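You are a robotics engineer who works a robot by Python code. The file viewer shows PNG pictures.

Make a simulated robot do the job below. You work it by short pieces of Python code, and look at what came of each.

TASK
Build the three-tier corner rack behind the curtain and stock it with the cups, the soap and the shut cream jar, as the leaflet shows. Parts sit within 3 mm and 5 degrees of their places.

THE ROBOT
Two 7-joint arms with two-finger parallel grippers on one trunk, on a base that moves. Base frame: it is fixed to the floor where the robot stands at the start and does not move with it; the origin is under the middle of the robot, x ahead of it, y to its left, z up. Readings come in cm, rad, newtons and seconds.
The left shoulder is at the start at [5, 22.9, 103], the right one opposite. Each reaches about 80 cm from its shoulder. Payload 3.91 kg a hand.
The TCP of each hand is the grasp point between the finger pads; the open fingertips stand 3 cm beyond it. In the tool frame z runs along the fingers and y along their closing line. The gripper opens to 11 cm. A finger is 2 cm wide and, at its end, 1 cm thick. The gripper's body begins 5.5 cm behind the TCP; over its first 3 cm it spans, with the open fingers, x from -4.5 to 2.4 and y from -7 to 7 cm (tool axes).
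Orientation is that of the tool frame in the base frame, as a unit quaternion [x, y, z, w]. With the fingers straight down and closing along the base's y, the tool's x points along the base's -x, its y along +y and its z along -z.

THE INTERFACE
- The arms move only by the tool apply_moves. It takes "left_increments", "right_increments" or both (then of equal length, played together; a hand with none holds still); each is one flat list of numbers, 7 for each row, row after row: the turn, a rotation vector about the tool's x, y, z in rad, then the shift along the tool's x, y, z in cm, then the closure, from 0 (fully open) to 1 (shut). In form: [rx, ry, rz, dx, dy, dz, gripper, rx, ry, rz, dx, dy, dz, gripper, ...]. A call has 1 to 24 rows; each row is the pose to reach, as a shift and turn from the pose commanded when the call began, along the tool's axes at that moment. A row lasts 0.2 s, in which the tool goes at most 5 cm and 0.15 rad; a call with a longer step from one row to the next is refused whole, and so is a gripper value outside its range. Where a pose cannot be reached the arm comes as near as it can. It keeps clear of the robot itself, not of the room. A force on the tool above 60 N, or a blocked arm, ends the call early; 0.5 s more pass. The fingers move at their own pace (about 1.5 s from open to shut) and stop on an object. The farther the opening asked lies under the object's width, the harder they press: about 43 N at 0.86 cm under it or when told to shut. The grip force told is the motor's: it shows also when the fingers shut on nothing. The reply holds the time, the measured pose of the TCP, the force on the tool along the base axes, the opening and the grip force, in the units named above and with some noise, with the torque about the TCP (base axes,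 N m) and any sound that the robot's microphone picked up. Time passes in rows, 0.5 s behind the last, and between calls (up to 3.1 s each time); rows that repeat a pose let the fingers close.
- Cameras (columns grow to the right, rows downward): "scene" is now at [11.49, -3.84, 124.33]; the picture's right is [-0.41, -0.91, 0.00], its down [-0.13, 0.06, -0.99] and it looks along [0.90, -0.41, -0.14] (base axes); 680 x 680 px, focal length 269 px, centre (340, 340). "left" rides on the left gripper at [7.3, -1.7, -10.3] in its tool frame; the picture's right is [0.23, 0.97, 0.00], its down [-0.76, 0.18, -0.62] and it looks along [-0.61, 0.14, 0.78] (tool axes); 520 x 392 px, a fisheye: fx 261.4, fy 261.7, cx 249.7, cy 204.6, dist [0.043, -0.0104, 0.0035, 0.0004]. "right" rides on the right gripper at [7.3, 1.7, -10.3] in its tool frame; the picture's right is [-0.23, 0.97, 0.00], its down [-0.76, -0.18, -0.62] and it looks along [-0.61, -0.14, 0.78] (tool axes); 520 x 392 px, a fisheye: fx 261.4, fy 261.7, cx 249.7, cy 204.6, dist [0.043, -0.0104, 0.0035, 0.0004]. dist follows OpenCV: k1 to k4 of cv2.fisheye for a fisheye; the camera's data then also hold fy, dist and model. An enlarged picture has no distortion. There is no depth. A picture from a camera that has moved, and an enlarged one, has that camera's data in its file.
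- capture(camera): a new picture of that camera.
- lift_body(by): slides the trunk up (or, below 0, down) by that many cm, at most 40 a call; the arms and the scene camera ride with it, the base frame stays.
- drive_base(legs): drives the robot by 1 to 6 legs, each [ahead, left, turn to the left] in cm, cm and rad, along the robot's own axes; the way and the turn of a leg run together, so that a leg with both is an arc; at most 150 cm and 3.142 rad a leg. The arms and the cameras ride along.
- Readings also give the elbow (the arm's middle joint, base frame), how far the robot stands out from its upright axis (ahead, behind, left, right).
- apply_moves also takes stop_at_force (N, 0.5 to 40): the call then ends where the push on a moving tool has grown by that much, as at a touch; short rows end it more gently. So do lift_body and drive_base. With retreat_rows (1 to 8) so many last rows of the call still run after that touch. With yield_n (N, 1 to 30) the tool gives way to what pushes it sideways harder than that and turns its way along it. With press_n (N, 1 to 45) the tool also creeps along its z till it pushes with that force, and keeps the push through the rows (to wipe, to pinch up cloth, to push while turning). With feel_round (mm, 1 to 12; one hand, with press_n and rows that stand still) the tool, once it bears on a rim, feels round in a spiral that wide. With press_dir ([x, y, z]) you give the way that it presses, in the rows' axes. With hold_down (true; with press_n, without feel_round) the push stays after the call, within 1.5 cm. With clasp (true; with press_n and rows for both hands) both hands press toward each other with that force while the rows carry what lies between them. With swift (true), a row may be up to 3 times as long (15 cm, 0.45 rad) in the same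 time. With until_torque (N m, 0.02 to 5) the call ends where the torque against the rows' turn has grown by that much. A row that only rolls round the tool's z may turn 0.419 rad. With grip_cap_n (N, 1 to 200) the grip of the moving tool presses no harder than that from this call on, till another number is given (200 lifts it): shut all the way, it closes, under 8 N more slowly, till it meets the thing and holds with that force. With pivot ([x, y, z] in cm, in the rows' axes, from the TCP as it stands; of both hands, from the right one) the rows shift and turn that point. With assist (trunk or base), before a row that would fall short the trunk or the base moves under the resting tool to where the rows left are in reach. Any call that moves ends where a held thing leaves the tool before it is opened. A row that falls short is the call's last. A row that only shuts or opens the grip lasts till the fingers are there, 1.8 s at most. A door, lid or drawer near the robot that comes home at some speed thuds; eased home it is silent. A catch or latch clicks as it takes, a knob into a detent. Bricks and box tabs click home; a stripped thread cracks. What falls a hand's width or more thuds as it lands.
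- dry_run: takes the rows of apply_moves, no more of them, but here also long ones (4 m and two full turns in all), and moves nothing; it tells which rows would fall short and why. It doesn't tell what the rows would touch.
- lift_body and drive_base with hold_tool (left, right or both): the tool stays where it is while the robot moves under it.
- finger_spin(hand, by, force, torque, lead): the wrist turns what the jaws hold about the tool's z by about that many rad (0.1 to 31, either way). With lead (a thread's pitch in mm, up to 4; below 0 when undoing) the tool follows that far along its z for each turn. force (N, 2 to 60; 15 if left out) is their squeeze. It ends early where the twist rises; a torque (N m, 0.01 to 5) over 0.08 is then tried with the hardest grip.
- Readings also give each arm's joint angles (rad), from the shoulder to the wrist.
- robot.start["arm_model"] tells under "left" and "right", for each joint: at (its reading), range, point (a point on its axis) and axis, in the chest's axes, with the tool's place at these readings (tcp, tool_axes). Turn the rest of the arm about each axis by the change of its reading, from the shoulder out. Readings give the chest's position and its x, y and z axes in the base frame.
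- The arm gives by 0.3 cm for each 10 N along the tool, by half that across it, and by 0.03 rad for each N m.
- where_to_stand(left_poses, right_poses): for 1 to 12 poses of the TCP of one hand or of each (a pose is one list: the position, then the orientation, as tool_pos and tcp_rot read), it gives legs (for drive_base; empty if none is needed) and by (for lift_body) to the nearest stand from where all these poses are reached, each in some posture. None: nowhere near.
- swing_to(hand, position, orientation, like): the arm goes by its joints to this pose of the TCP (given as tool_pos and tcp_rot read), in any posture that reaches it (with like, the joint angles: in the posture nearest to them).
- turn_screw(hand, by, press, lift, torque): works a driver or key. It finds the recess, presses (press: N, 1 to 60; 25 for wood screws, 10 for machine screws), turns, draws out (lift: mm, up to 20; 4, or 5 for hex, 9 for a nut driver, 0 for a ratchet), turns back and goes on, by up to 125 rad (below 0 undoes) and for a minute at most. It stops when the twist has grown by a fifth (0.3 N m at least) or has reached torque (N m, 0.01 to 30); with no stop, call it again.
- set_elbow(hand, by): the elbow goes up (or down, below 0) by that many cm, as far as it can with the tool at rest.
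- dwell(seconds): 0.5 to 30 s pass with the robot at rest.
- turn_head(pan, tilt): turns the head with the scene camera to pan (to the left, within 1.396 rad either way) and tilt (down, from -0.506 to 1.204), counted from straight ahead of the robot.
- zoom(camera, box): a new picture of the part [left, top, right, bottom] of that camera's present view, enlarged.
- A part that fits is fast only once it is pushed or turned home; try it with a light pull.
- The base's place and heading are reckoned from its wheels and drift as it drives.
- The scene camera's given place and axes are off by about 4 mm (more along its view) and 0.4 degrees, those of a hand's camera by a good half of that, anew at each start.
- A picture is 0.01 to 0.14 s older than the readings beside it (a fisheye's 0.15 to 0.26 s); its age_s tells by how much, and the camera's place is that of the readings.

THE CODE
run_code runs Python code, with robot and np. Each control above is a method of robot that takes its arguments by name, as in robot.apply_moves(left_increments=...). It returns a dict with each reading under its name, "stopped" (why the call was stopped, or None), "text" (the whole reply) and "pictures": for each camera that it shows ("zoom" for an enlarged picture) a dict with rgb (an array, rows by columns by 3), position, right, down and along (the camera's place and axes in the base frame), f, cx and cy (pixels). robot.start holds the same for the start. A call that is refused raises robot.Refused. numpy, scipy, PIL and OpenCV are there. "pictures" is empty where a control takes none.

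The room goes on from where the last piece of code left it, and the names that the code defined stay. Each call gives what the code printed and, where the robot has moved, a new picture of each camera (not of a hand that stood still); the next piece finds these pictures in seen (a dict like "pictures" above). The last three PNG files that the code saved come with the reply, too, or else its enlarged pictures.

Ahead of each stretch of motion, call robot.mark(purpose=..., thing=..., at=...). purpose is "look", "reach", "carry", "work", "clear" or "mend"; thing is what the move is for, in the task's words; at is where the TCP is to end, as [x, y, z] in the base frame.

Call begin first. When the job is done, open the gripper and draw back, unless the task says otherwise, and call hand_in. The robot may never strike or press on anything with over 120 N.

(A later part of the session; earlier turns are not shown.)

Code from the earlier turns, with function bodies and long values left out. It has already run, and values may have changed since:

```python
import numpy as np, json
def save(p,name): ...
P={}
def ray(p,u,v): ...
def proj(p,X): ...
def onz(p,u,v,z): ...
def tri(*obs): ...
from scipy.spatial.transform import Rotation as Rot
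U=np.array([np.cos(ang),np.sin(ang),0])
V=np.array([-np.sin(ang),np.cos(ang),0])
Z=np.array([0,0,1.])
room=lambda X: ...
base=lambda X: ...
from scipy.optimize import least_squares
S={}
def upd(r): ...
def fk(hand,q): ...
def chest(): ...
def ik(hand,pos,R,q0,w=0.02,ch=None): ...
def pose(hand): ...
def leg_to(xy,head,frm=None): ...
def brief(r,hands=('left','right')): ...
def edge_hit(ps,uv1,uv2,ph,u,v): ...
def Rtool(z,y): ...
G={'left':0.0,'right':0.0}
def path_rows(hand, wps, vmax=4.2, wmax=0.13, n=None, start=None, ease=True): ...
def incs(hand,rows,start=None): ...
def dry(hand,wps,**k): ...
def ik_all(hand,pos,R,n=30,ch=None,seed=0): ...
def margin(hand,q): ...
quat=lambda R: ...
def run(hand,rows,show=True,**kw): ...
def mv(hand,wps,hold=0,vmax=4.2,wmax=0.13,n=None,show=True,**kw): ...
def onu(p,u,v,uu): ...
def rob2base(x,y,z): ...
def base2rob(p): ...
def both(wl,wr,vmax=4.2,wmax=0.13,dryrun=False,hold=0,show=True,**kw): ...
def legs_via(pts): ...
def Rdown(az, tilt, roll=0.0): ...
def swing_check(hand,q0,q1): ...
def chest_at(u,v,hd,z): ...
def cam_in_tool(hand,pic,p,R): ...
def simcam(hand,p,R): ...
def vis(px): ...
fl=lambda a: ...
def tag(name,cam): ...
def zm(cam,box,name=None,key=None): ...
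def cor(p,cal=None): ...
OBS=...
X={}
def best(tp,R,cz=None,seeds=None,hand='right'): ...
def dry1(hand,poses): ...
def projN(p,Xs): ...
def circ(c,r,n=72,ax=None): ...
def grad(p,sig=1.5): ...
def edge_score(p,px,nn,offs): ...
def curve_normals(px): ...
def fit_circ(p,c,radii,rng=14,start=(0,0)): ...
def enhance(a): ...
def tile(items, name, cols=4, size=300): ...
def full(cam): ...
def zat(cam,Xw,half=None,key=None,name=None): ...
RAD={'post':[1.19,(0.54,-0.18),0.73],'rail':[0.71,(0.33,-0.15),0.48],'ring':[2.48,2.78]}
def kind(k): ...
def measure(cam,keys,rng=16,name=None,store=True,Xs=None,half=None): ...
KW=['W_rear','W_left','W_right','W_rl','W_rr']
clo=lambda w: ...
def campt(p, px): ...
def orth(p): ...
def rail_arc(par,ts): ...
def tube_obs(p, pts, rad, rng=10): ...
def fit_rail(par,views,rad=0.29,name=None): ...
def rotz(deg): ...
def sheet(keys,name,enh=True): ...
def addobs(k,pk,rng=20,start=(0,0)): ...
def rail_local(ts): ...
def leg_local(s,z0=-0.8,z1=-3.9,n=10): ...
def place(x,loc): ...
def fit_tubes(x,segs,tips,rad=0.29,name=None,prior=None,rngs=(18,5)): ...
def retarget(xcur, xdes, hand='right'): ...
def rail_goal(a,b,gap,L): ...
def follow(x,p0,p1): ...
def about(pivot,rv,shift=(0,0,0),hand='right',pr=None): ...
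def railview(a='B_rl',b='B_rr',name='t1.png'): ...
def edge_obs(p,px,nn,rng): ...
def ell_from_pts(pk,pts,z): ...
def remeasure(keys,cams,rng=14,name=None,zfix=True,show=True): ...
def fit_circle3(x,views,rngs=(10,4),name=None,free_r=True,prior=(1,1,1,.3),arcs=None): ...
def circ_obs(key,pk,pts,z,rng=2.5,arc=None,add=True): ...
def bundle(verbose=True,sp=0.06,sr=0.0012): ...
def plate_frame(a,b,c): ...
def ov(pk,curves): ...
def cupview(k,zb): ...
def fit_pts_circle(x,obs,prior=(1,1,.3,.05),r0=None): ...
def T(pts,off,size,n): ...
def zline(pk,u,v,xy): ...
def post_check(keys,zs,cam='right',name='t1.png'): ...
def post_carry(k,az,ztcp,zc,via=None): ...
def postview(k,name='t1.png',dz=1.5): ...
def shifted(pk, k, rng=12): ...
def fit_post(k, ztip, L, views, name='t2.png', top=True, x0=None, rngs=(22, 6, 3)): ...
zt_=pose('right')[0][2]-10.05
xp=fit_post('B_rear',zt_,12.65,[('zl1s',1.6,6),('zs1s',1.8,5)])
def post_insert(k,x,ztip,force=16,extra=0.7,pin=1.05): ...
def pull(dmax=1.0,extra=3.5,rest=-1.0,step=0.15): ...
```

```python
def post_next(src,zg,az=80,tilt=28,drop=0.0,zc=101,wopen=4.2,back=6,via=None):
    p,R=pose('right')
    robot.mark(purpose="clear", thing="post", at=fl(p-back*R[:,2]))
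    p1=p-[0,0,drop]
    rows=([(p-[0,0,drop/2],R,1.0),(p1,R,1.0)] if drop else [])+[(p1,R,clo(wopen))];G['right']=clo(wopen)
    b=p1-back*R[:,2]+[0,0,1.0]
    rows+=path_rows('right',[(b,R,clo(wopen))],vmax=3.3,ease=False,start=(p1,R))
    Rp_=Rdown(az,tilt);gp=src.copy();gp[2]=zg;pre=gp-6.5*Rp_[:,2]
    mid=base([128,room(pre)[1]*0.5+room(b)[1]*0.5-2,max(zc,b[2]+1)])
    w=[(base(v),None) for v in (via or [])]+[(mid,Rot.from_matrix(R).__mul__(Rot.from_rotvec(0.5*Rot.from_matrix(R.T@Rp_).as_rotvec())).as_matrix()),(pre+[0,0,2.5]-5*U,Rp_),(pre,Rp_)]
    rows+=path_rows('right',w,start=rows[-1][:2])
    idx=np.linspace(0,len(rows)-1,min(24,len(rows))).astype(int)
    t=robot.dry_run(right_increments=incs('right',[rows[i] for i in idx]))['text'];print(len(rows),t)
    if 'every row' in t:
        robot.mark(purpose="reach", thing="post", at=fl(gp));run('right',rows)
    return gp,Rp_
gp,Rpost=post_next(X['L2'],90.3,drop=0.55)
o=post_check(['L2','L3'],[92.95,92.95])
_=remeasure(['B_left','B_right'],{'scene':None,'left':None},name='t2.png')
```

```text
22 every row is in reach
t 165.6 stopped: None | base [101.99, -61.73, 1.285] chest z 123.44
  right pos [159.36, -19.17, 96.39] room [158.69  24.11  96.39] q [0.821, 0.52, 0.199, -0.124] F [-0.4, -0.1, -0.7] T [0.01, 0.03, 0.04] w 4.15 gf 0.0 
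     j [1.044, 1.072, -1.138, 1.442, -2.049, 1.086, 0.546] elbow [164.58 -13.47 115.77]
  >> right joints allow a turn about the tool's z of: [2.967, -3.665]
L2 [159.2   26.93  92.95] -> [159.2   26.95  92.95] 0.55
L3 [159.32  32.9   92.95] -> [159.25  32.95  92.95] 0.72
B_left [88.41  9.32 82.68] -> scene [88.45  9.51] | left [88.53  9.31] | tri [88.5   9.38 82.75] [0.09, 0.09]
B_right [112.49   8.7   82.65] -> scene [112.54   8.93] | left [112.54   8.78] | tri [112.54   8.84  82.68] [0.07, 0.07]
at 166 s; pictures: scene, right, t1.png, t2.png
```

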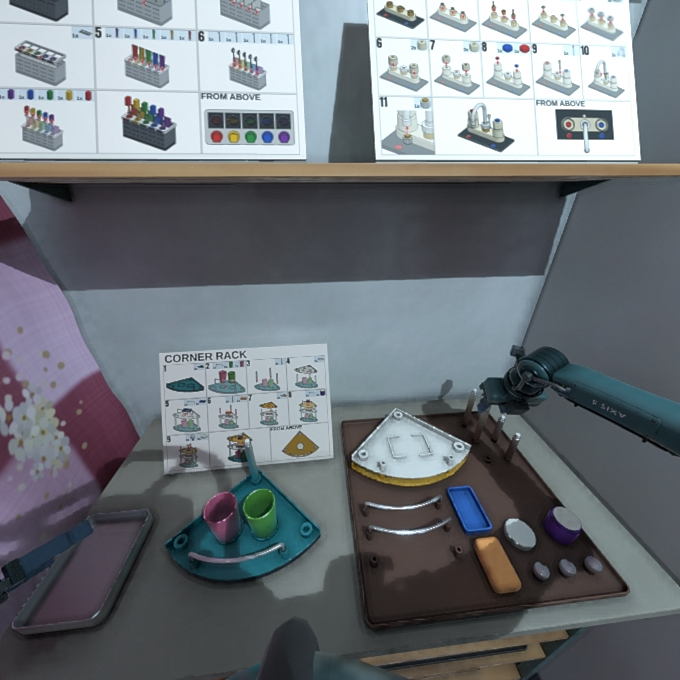

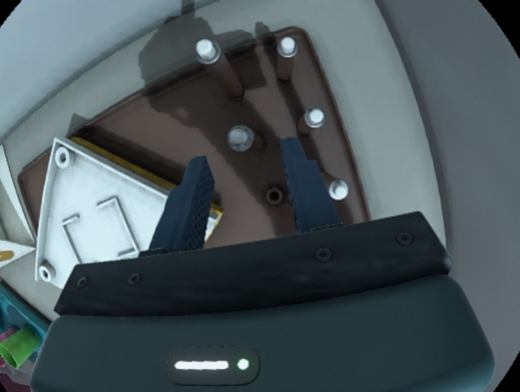

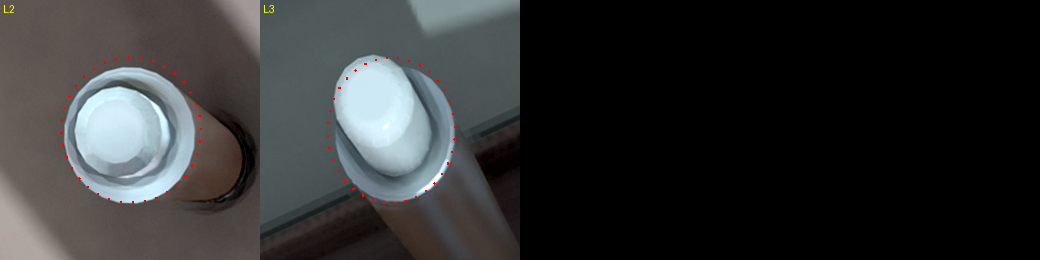

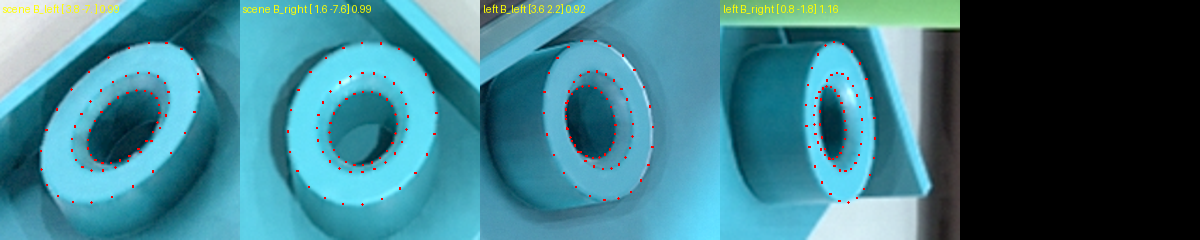

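```python
def shift_plate(d,pre='B_'):
    for k in X:
        if k.startswith(pre): X[k]=X[k]+base(d)
shift_plate([0.07,0.16,0])
def post_grip(gp,R):
    rows=path_rows('right',[(gp,R,clo(3.4))],vmax=2.6);rows+=[rows[-1],(gp,R,1.0)]
    return run('right',rows,grip_cap_n=200)
gp=base([159.2,26.92,90.3]);post_grip(gp,Rpost);zg=S['right_tool_pos'][2]
pl,Rl=pose('left');print('left fingertips',[room(pl+Rl@[0,s*6,3]) for s in(1,-1)])
def post_carry(k,az,ztcp,zc,via=None,app=(7,0)):
    p,R=pose('right');az0=np.degrees(np.arctan2(R[:,0]@V,R[:,0]@U));Rt=rotz(az-az0)@R
    hov=X[k].copy();hov[2]=ztcp
    robot.mark(purpose="carry", thing="post", at=fl(hov-[0,0,1.9]))
    rows=[(p+[0,0,0.7],R,1.0),(p+[0,0,2.4],R,1.0)]
    a=p-2*U-1.0*V;a[2]=zc-1.5;b=hov+app[0]*U+app[1]*V;b[2]=max(zc-0.5,ztcp+2)
    w=[(a,R)]+[(base(v),rotz((az-az0)*(i+1)/(len(via)+1))@R) for i,v in enumerate(via or [])]+[(b,Rt),(hov,Rt)]
    rows+=path_rows('right',w,start=rows[-1][:2])
    idx=np.linspace(0,len(rows)-1,min(24,len(rows))).astype(int)
    t=robot.dry_run(right_increments=incs('right',[rows[i] for i in idx]))['text'];print(len(rows),t)
    if 'every row' in t: return run('right',rows)
r=post_carry('B_left',138,93.6,101.8,via=[(135,15,102),(108,7,102)],app=(2,-0.5))
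postview('B_left')
```

```text
t 167.8 stopped: None | base [101.99, -61.73, 1.285] chest z 123.44
  right pos [160.51, -16.52, 90.37] room [159.09  26.98  90.37] q [0.819, 0.518, 0.207, -0.132] F [-0.5, -0.4, 0.5] T [0.06, 0.03, 0.0] w 1.48 gf 43.1 
     j [0.988, 0.934, -1.159, 1.21, -2.084, 0.935, 0.478] elbow [161.89 -11.08 113.13]
  >> right joints allow a turn about the tool's z of: [2.618, -3.491]
left fingertips [array([81.99,  4.91, 98.52]), array([72.77,  5.16, 90.84])]
25 every row is in reach
t 173.6 stopped: None | base [101.99, -61.73, 1.285] chest z 123.22
  right pos [87.81, -14.3, 93.65] room [88.44  9.69 93.65] q [0.465, 0.85, 0.119, -0.216] F [-0.1, -0.2, -0.8] T [0.04, -0.02, 0.0] w 1.47 gf 43.3 
     j [1.14, -0.384, -1.536, 1.082, -2.32, 1.154, 0.674] elbow [124.65  -2.11 111.39]
  >> right joints allow a turn about the tool's z of: [0.349, -3.84]
at 174 s; pictures: scene, right, t1.png
```

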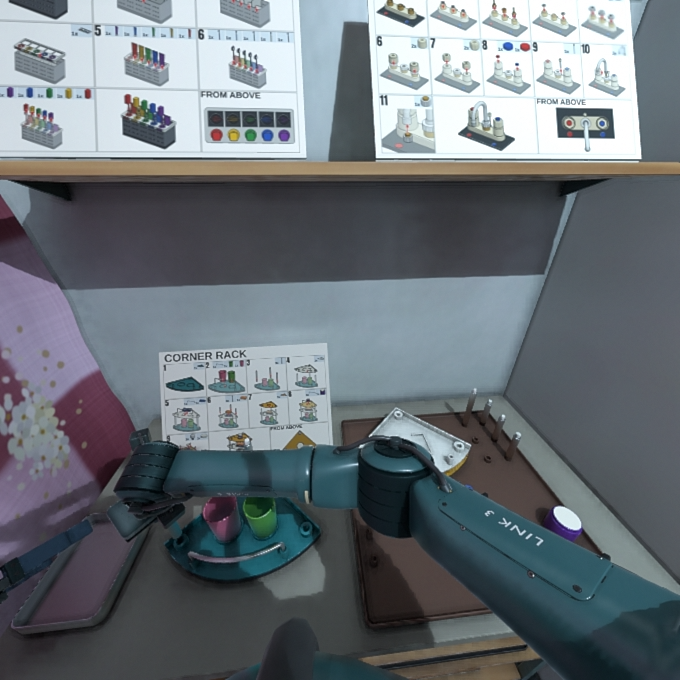

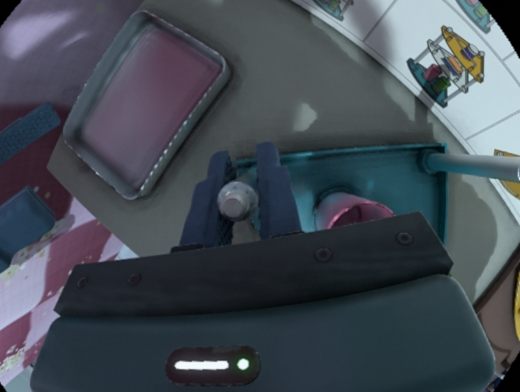

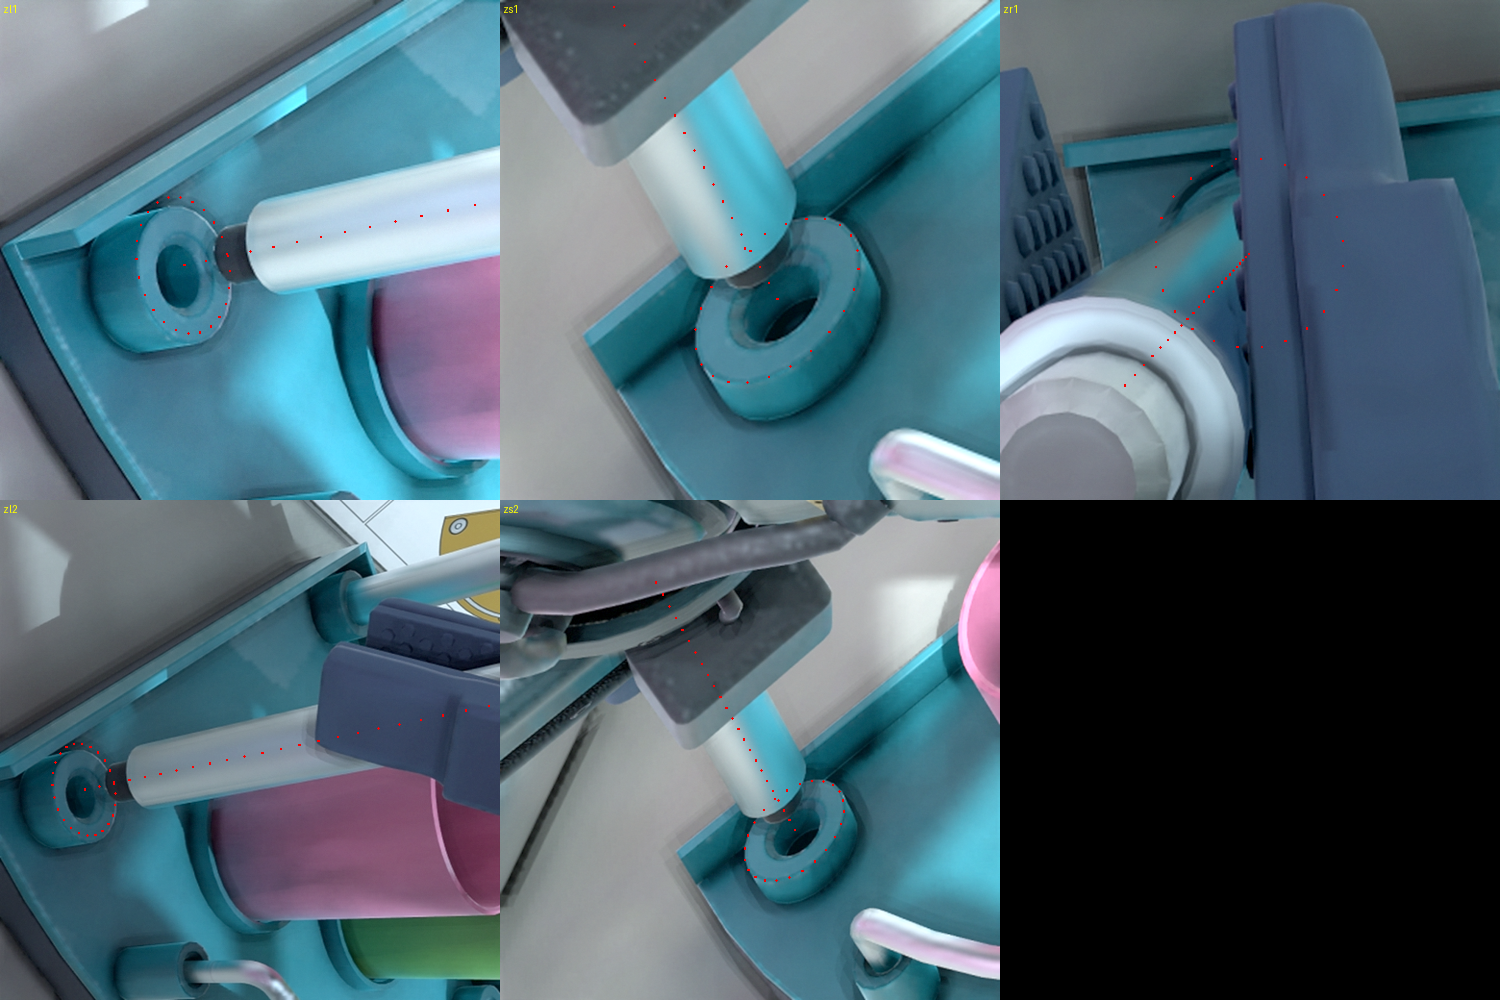

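```python
print(shifted('zl1','B_left',14),shifted('zs1','B_left'))
zt_=pose('right')[0][2]-10.05
xp=fit_post('B_left',zt_,12.65,[('zl1s',1.6,4.8),('zs1s',1.8,3.2)])
```

```text
(array([1.6, 9.8]), np.float64(0.6765143968073319)) (array([ 0.8, -1.2]), np.float64(0.54246165006552))
tip [88.39  9.62] socket [88.48  9.48] off [-0.09  0.14] lean deg [ 0.7  -0.22] top [88.6   9.56 96.25] cost 0.6
at 174 s; pictures: t2.png
```

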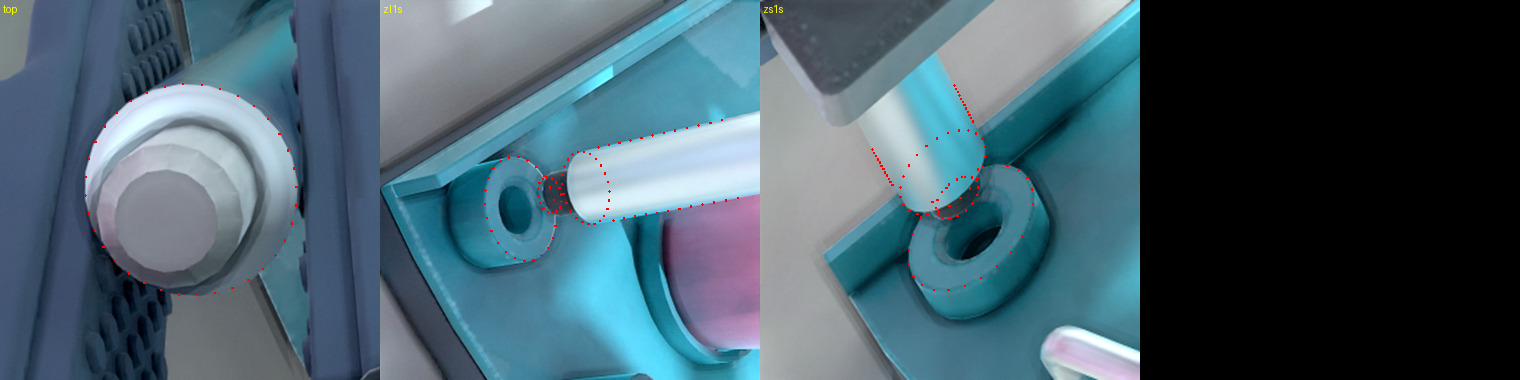

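```python
def heard(r): return [l for l in r['text'].split('\n') if 'heard' in l]
def pull(target=-3.5,rest=-0.9):
    p,R=pose('right');f0=S['right_force'][2];d=max(0.15,(f0-target)/18.0)
    rows=[(p+[0,0,d*t],R,1.0) for t in (0.5,1,1)]
    r=run('right',rows,show=False)
    print('pull: cmd',round(d,2),'dz',round(S['right_tool_pos'][2]-p[2],2),'F',S['right_force'],r['stopped'],heard(r));return r
r=post_insert('B_left',xp,zt_)
if heard(r): pull(-4.5)
postview('B_left',dz=0.8)
```

```text
seat at TCP z 91.68 xy [88.41  9.59]
t 175.7 stopped: None | base [101.99, -61.73, 1.283] chest z 123.28
  right pos [87.91, -14.49, 91.6] room [88.59  9.53 91.6 ] q [0.465, 0.851, 0.118, -0.212] F [1.7, -1.3, 8.2] T [0.06, 0.11, -0.05] w 1.47 gf 43.3 
     j [1.11, -0.396, -1.56, 1.037, -2.328, 1.121, 0.663] elbow [124.48  -2.31 111.04]
  >> right joints allow a turn about the tool's z of: [0.0, -3.665]
  >> heard: snap
pull: cmd 0.71 dz 0.02 F [1.2, -0.2, -7.4] None []
at 177 s; pictures: scene, right, t1.png
```

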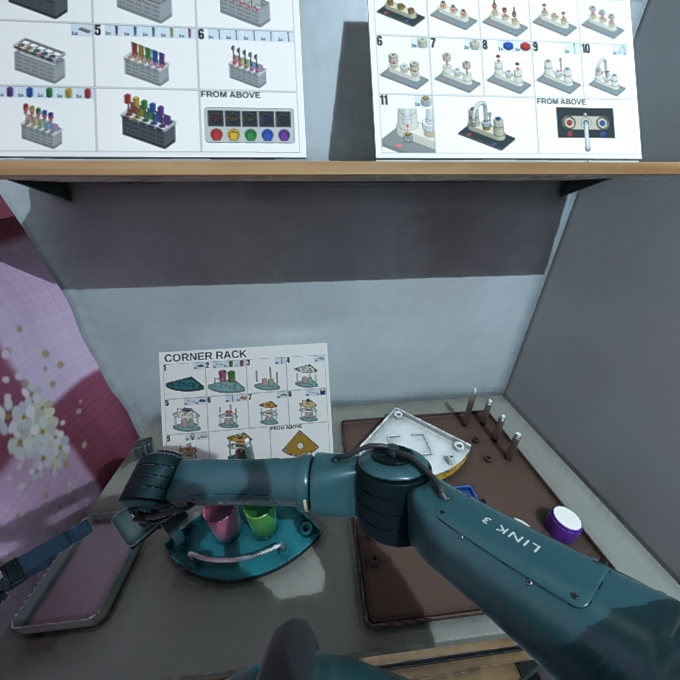

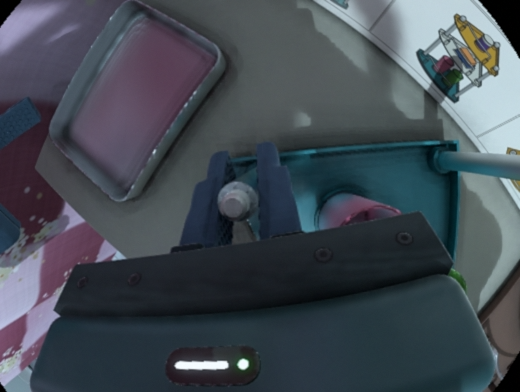

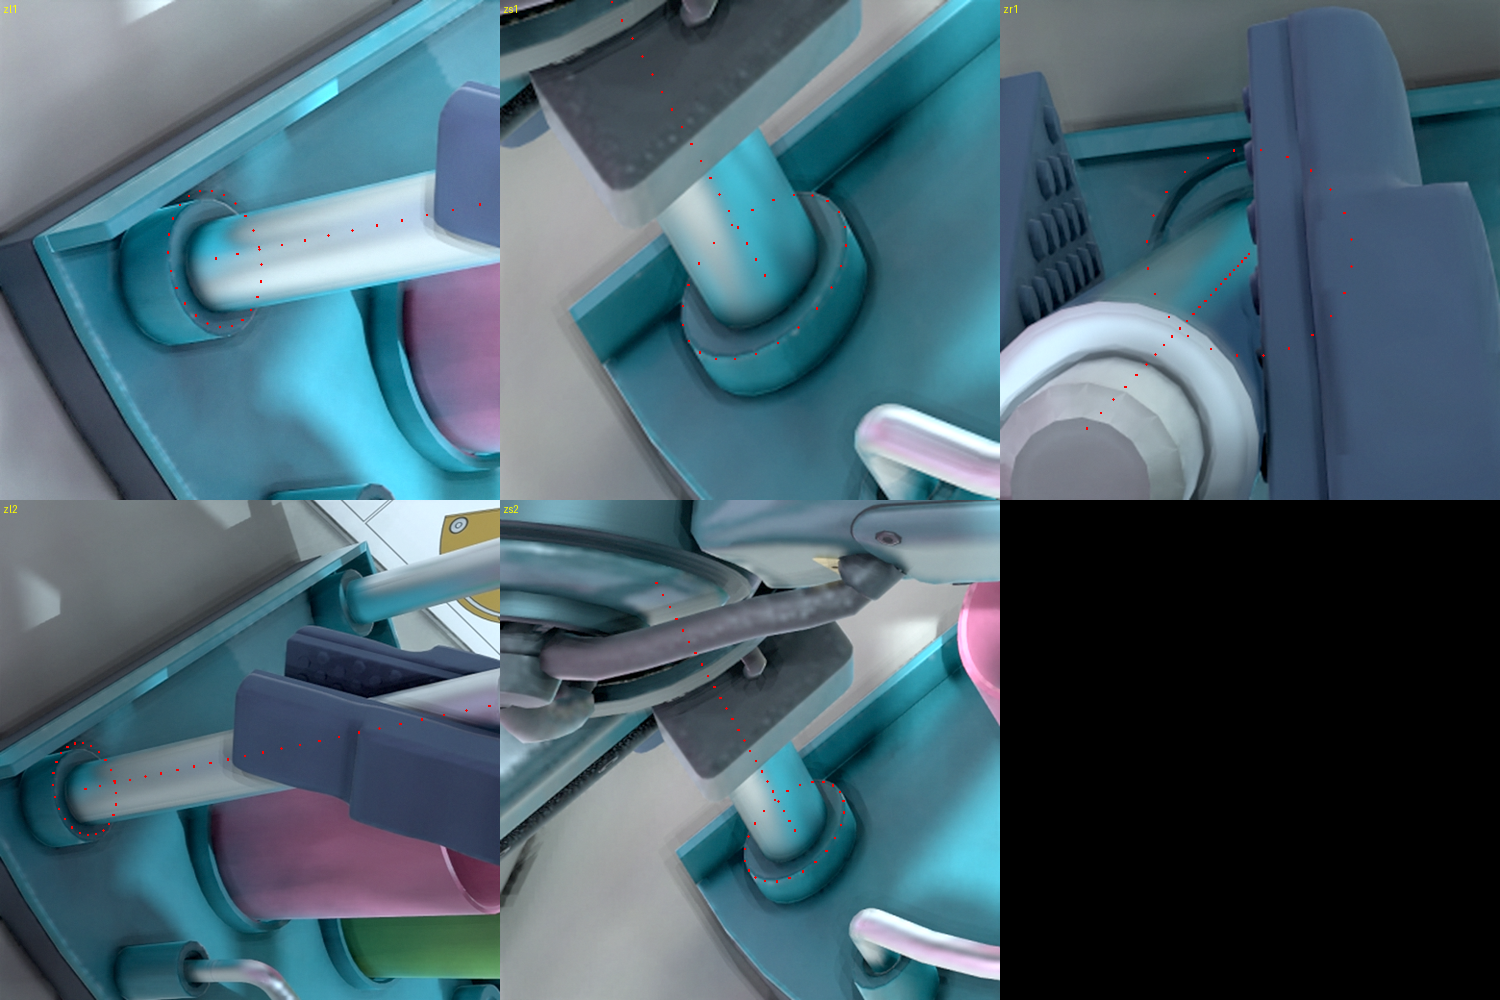

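```python
gp,Rpost=post_next(X['L3'],90.3,az=78,tilt=28,drop=0.3,back=7,zc=102)
o=post_check(['L3','S3'],[92.95,88.5])
_=remeasure(['B_right'],{'scene':None,'left':None},name='t2.png')
```

```text
25 every row is in reach
t 182.9 stopped: None | base [101.99, -61.73, 1.285] chest z 123.24
  right pos [161.17, -13.72, 96.04] room [158.97  29.85  96.04] q [0.83, 0.502, 0.209, -0.126] F [0.3, 0.2, -0.6] T [-0.03, -0.01, 0.02] w 4.19 gf 0.0 
     j [1.115, 0.881, -1.133, 1.148, -2.075, 1.073, 0.468] elbow [160.95  -8.48 114.87]
  >> right joints allow a turn about the tool's z of: [2.618, -3.491]
L3 [159.32  32.9   92.95] -> [159.41  32.89  92.95] 0.6
S3 [164.78  32.71  88.5 ] -> [164.93  32.9   88.5 ] 0.67
B_right [112.56   8.86  82.65] -> scene [112.46   8.89] | left [112.51   8.74] | tri [112.47   8.79  82.7 ] [0.07, 0.07]
at 183 s; pictures: scene, right, t1.png, t2.png
```

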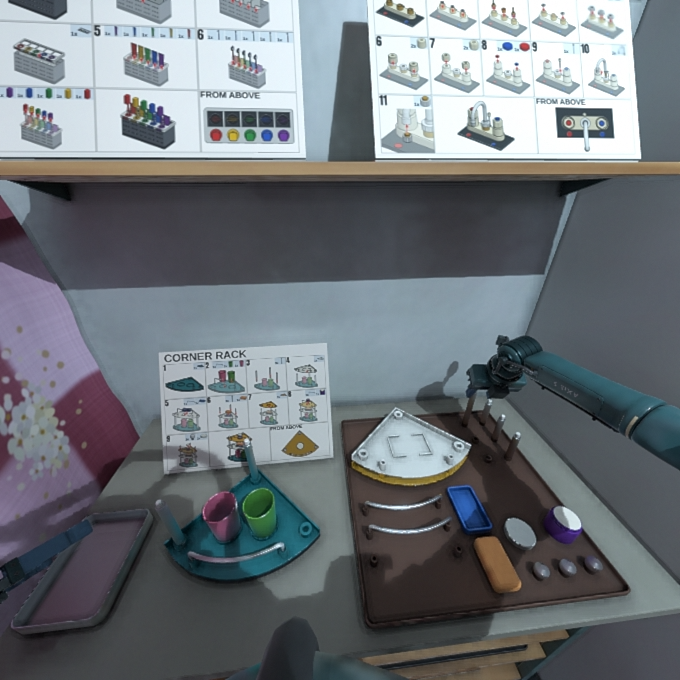

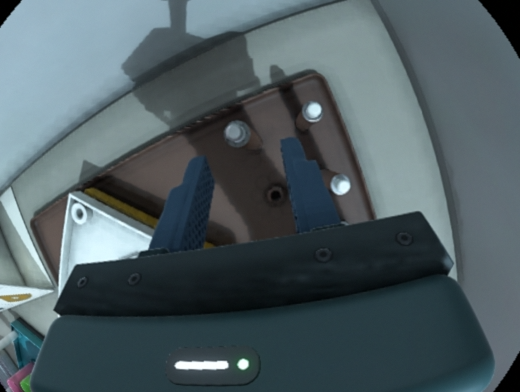

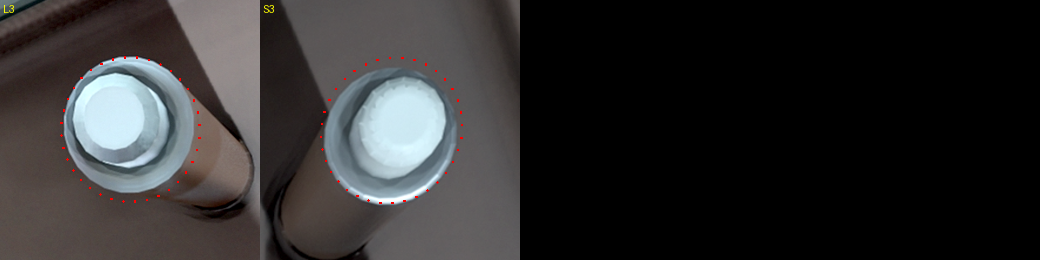

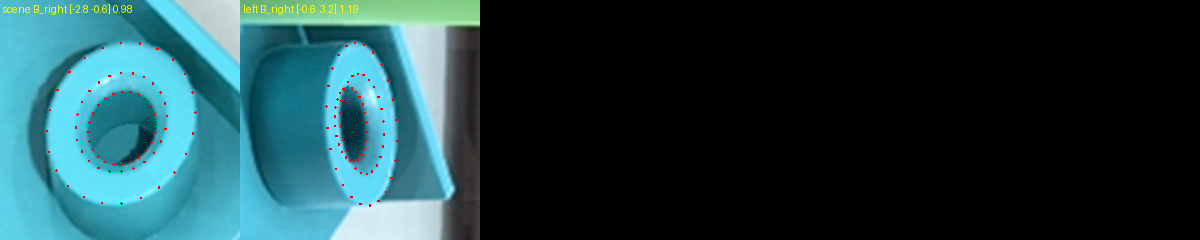

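```python
shift_plate([-0.06,-0.02,0])
gp=base([159.39,32.92,90.3]);post_grip(gp,Rpost)
r=post_carry('B_right',180,93.6,99.5,via=[(140,20,99.5)])
postview('B_right')
```

```text
t 184.8 stopped: None | base [101.99, -61.73, 1.285] chest z 123.24
  right pos [162.39, -10.76, 90.2] room [159.36  33.03  90.2 ] q [0.83, 0.502, 0.207, -0.126] F [0.5, 1.2, -0.3] T [-0.03, 0.0, -0.04] w 1.5 gf 43.4 
     j [1.101, 0.691, -1.136, 0.789, -2.047, 0.93, 0.298] elbow [156.66  -5.28 112.8 ]
  >> right joints allow a turn about the tool's z of: [2.793, -3.316]
21 every row is in reach
t 189.5 stopped: None | base [101.99, -61.73, 1.285] chest z 123.29
  right pos [110.93, -21.66, 93.67] room [112.68   8.77  93.67] q [0.13, 0.961, 0.031, -0.24] F [-0.2, 0.6, 0.2] T [0.01, -0.01, -0.01] w 1.49 gf 42.6 
     j [1.059, 0.429, -1.365, 1.758, -1.862, 1.169, -0.354] elbow [149.35  -2.35 109.6 ]
  >> right joints allow a turn about the tool's z of: [3.84, -2.618]
at 189 s; pictures: scene, right, t1.png
```

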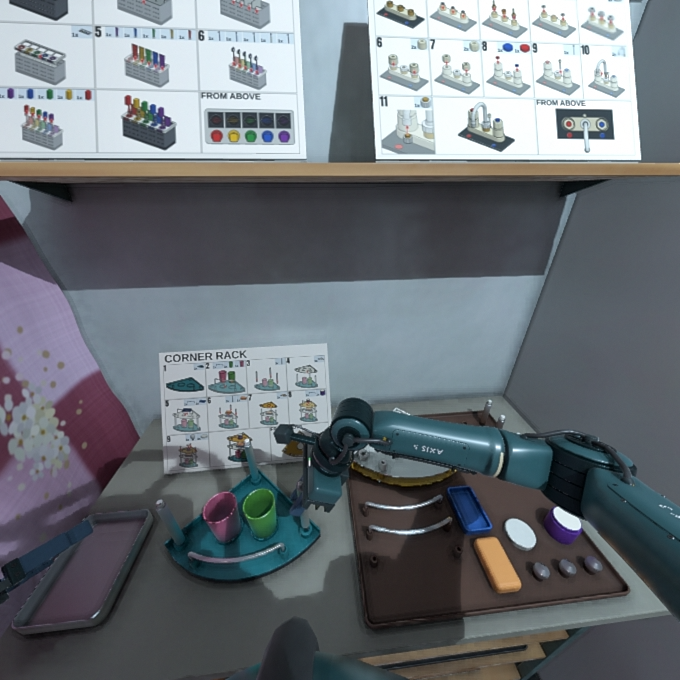

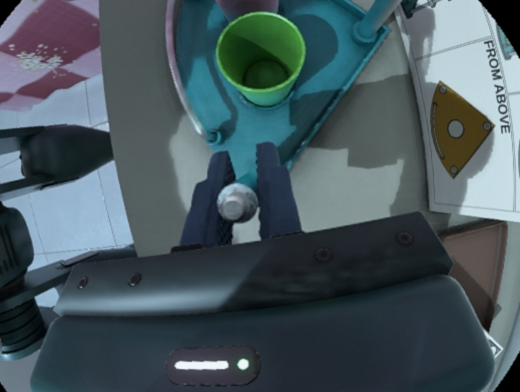

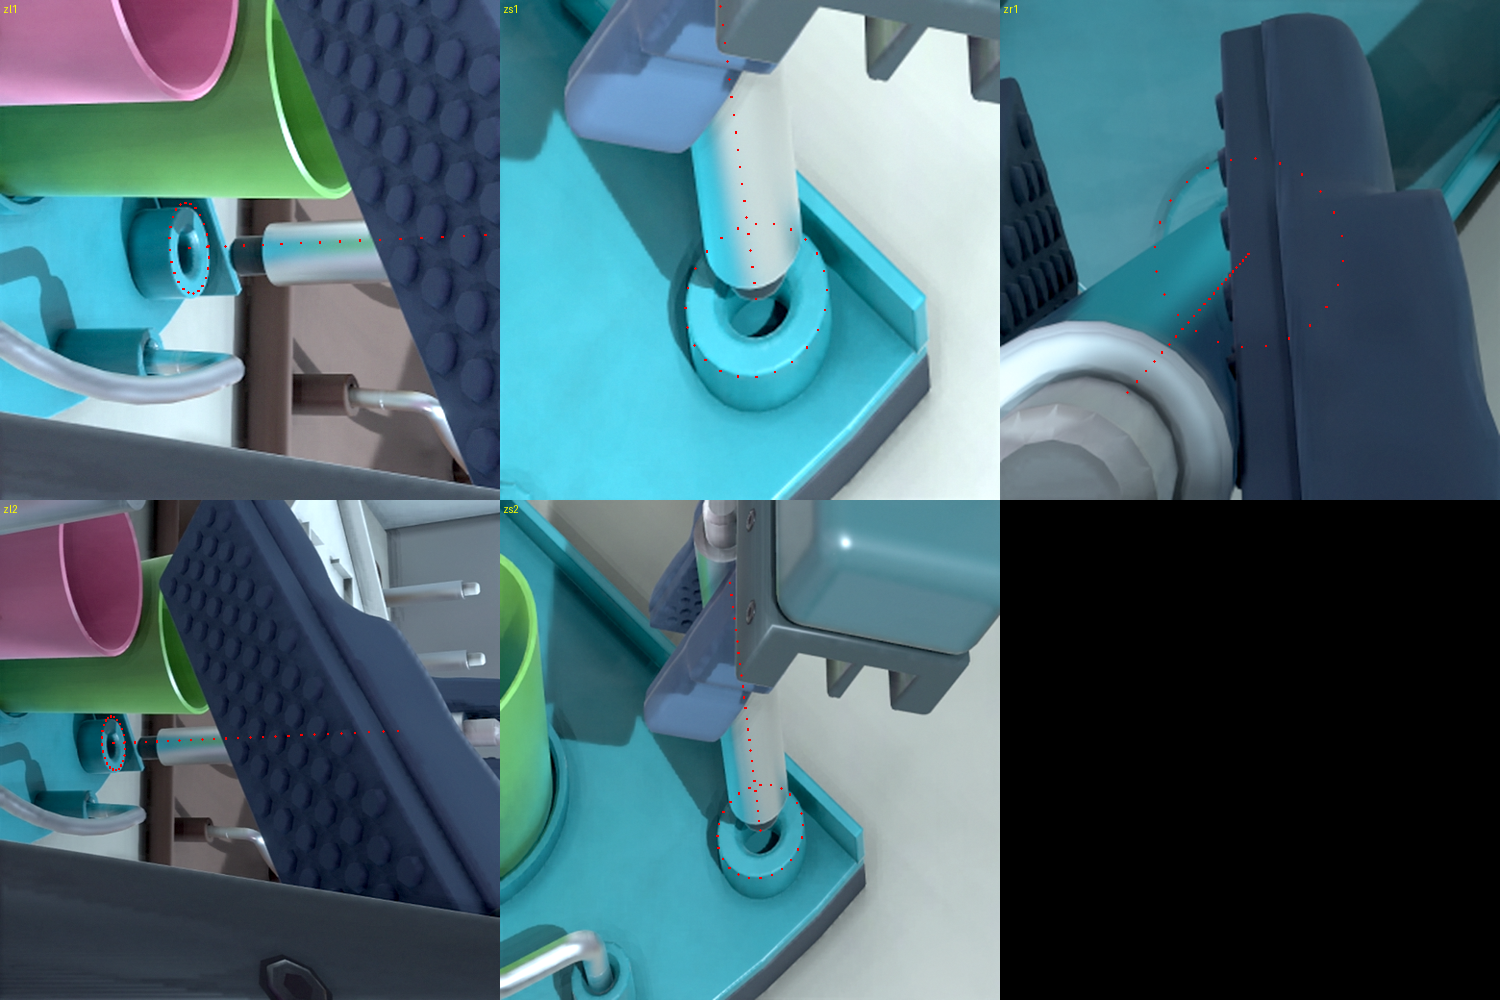

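```python
print(shifted('zl1','B_right',10),shifted('zs1','B_right',8))
zt_=pose('right')[0][2]-9.9
xp=fit_post('B_right',zt_,12.65,[('zl1s',1.5,3.4),('zs1s',1.9,4.2)])
```

```text
(array([1., 5.]), np.float64(0.9656045902640913)) (array([ 1.4, -3.2]), np.float64(0.557289303725499))
tip [112.57   8.68] socket [112.5    8.84] off [ 0.07 -0.17] lean deg [-0.01 -0.02] top [112.57   8.91  96.42] cost 7.0
at 189 s; pictures: t2.png
```

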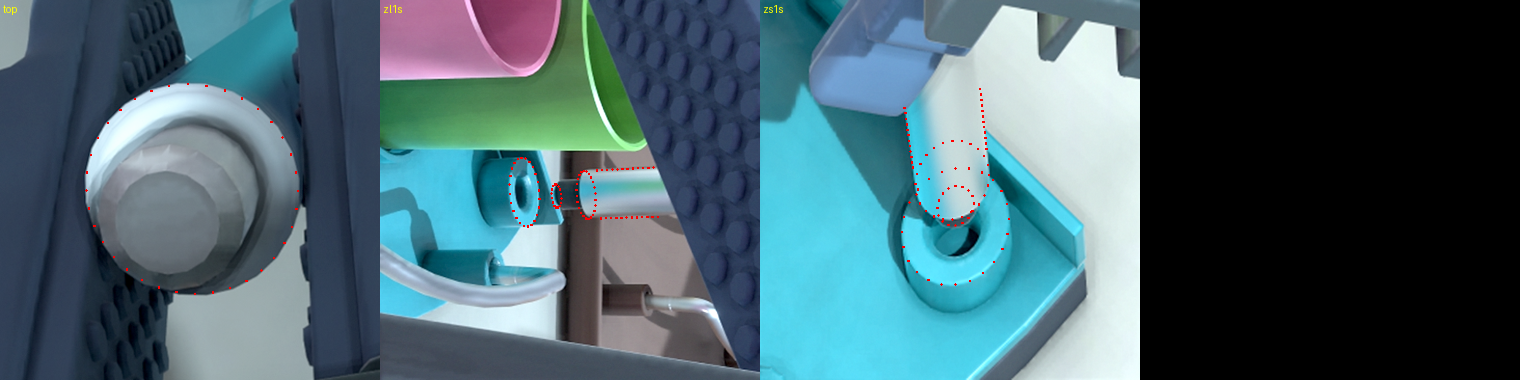

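```python
def pull(target=-4.5,k=22.0):
    p,R=pose('right');f0=S['right_force'][2];d=max(0.15,(f0-target)/k)
    rows=[(p+[0,0,d*t],R,1.0) for t in (0.5,1,1)]
    r=run('right',rows,show=False)
    print('pull: cmd',round(d,2),'dz',round(S['right_tool_pos'][2]-p[2],2),'F',S['right_force'],r['stopped'],heard(r));return r
r=post_insert('B_right',xp,zt_)
if heard(r): pull(-4.5)
postview('B_right',dz=0.8)
```

```text
seat at TCP z 91.5 xy [112.61   8.94]
t 191.5 stopped: None | base [101.99, -61.73, 1.283] chest z 123.37
  right pos [110.79, -21.56, 91.52] room [112.52   8.83  91.52] q [0.129, 0.962, 0.032, -0.24] F [1.3, -3.1, 10.4] T [0.01, -0.18, -0.01] w 1.49 gf 42.7 
     j [1.028, 0.419, -1.384, 1.716, -1.887, 1.134, -0.384] elbow [149.05  -2.86 108.62]
  >> right joints allow a turn about the tool's z of: [3.84, -2.618]
  >> heard: snap
pull: cmd 0.68 dz 0.0 F [1.5, -3.0, -2.6] None []
at 192 s; pictures: scene, right, t1.png
```

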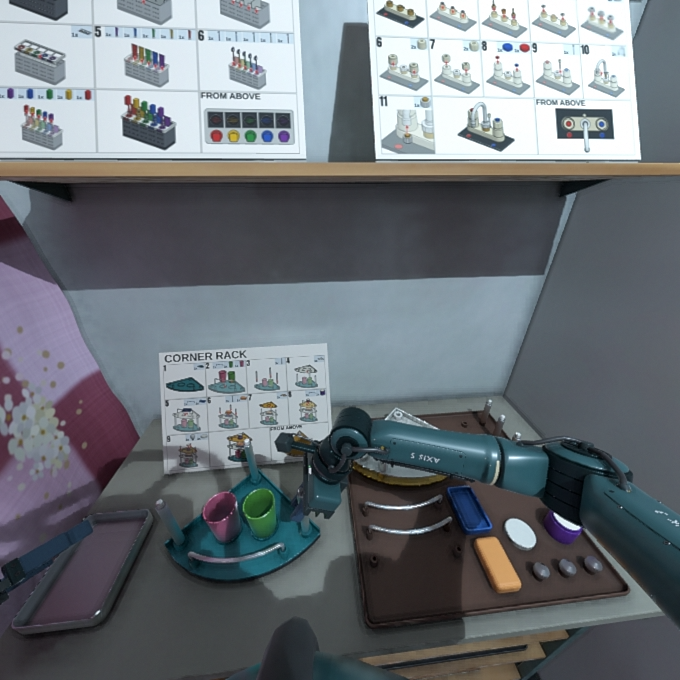

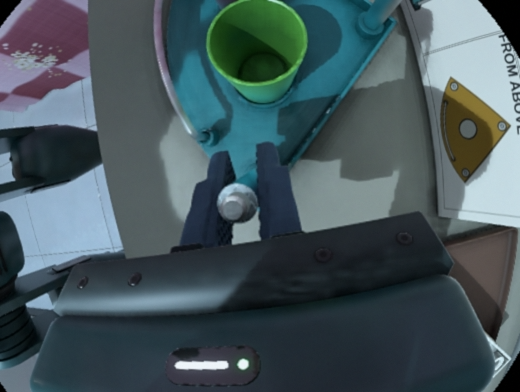

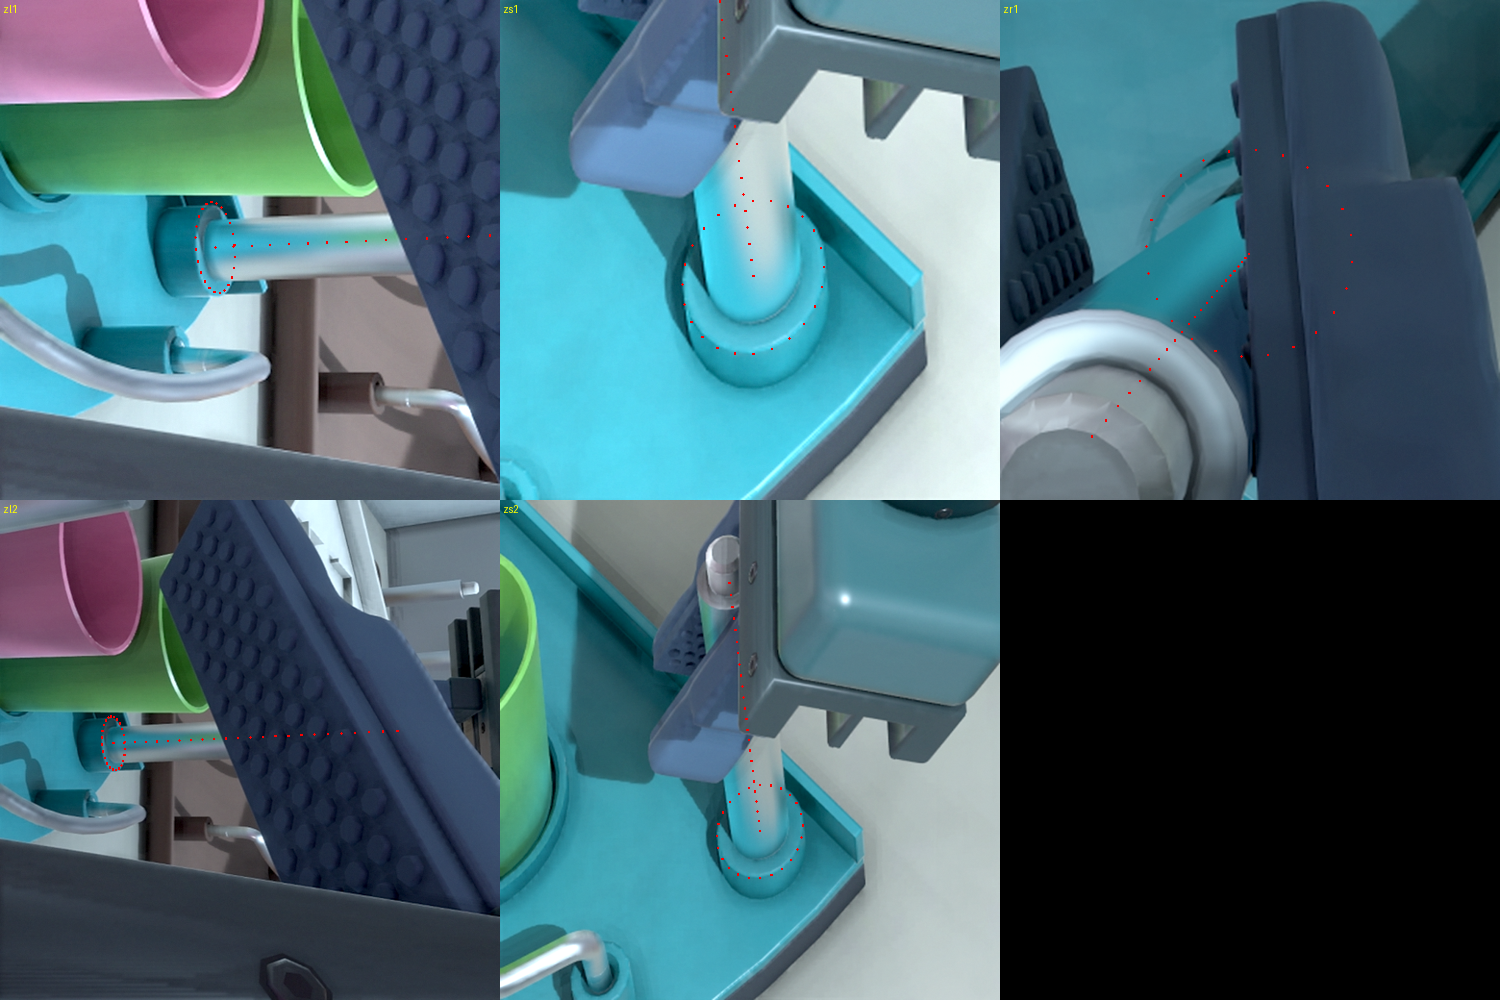

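```python
for k in('W_fTL','W_fTR','W_fBL','W_fBR'): X[k]=tri(*[(cor(P[n]),u,v) for n,u,v in OBS[k]])[0]
mW,exW,eyW=plate_frame('W_left','W_right','W_rear');yawW=np.degrees(np.arctan2(exW@V,exW@U));print(room(mW),yawW)
for k in('W_rear','W_rl','W_rr','W_fTL','W_fTR','W_fBL','W_fBR'): print(k,round((X[k]-mW)@exW,2),round((X[k]-mW)@eyW,2),round(X[k][2]-mW[2],2))
Rt=Rdown(270+yawW,0);gp=mW+2.05*eyW;gp[2]=87.7
p,R=pose('right');p1=p-[0,0,0.1]
rows=[(p1,R,clo(4.2))];G['right']=clo(4.2)
b=p1-7*R[:,2]+[0,0,1.0]
rows+=path_rows('right',[(b,R,clo(4.2))],vmax=3.3,ease=False,start=(p1,R))
rows+=path_rows('right',[(base([128,17,99]),Rdown(225,12),clo(8)),(gp+[0,0,6],Rt,0.0)],start=rows[-1][:2])
t=robot.dry_run(right_increments=incs('right',rows))['text'];print(len(rows),t)
if 'every row' in t:
    robot.mark(purpose="reach", thing="white tier", at=fl(gp));r=run('right',rows)
```

```text
[138.71  22.25  85.85] -1.2133323695564981
W_rear -0.01 12.05 -0.0
W_rl -8.1 -3.62 1.02
W_rr 8.06 -3.62 1.03
W_fTL -4.91 5.18 -0.41
W_fTR 4.95 5.32 -0.62
W_fBL -4.86 -1.13 -0.65
W_fBR 4.92 -1.12 -0.65
18 every row is in reach
t 196.3 stopped: None | base [101.99, -61.73, 1.285] chest z 123.3
  right pos [140.22, -13.7, 93.85] room [138.78  24.27  93.85] q [-0.598, 0.801, 0.0, -0.002] F [0.1, 1.0, 0.7] T [0.03, -0.02, 0.02] w 10.84 gf 0.1 
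     j [1.304, 0.574, -1.445, 1.173, -1.766, 1.464, -2.545] elbow [153.31  -2.   116.51]
  >> right joints allow a turn about the tool's z of: [5.585, -0.349]
at 196 s; pictures: scene, right
```

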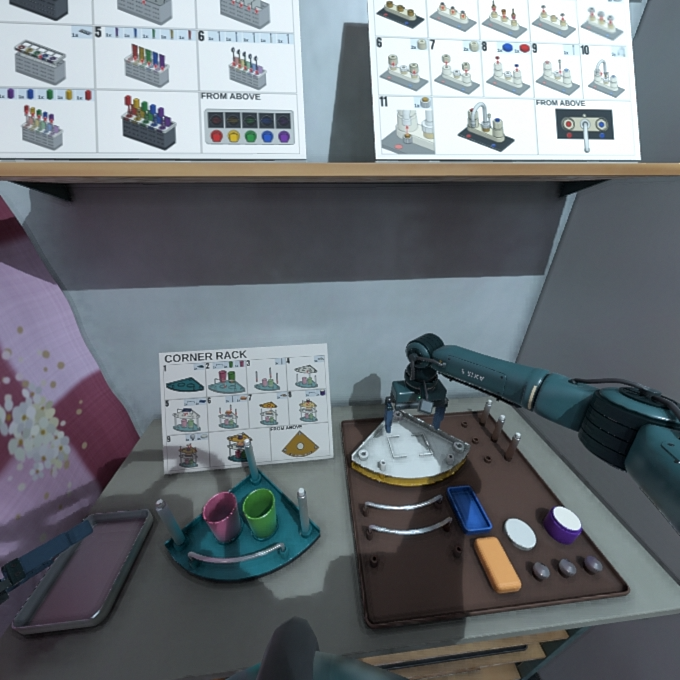

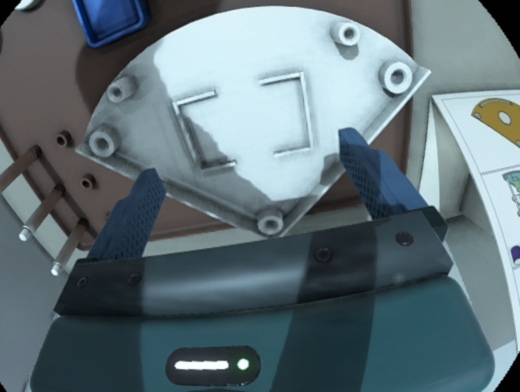

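```python
oW=remeasure(KW,{'right':None,'scene':['W_left','W_right','W_rl','W_rr']},name='t1.png')
zm('right',[160,50,330,220],'z1.png','zf_r3')
def tops(pre,zs,cams=('scene','left'),name='t2.png',keys=('rear','left','right')):
    items=[];out={}
    for cam in cams: full(cam)
    for k in keys:
        c=X[pre+k].copy();c[2]=zs;ob=[]
        for cam in cams:
            z=zat(cam,c,30 if cam=='scene' else 30);px,o,s,cv=fit_circ(z,c,[0.79,(0.36,1.05),(0.5,0.85)],rng=16);ob.append((cor(z),*px));items.append((z,px,1.1*np.ptp(np.vstack(cv),axis=0).max(),[a[::3] for a in cv],'%s %s %.2f'%(cam,k,s)))
        x,e=tri(*ob) if len(ob)>1 else (onz(*ob[0],zs),0);out[k]=ob;print(k,room(c),[room(onz(*o,zs))[:2] for o in ob],'tri',room(x),e)
    tile(items,name,cols=6,size=240);return out
oT=tops('B_',94.27)
```

```text
W_rear [138.95  34.3   85.85] -> right [138.77  34.37]
W_left [126.65  22.51  85.86] -> right [126.52  22.42] | scene [126.63  22.45] | tri [126.6   22.37  85.98] [0.01, 0.01]
W_right [150.76  22.    85.85] -> right [150.71  22.1 ] | scene [150.75  21.96] | tri [150.93  22.18  85.56] [0.0, 0.0]
W_rl [130.53  18.81  86.87] -> right [130.46  18.77] | scene [130.51  18.75] | tri [130.49  18.75  86.9 ] [0.03, 0.03]
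W_rr [146.69  18.46  86.88] -> right [146.69  18.53] | scene [146.7   18.43] | tri [146.79  18.54  86.72] [0.0, 0.0]
rear [100.77  21.19  94.27] [array([100.78,  21.3 ]), array([100.  ,  20.95])] tri [100.72  21.46  94.06] [0.01, 0.01]
left [88.42  9.46 94.27] [array([88.39,  9.6 ]), array([88.44,  9.31])] tri [88.47  9.43 94.32] [0.12, 0.12]
right [112.5    8.84  94.27] [array([112.48,   8.93]), array([111.07,   8.12])] tri [112.5    8.69  94.11] [0.29, 0.29]
at 196 s; pictures: t1.png, z1.png, t2.png
```

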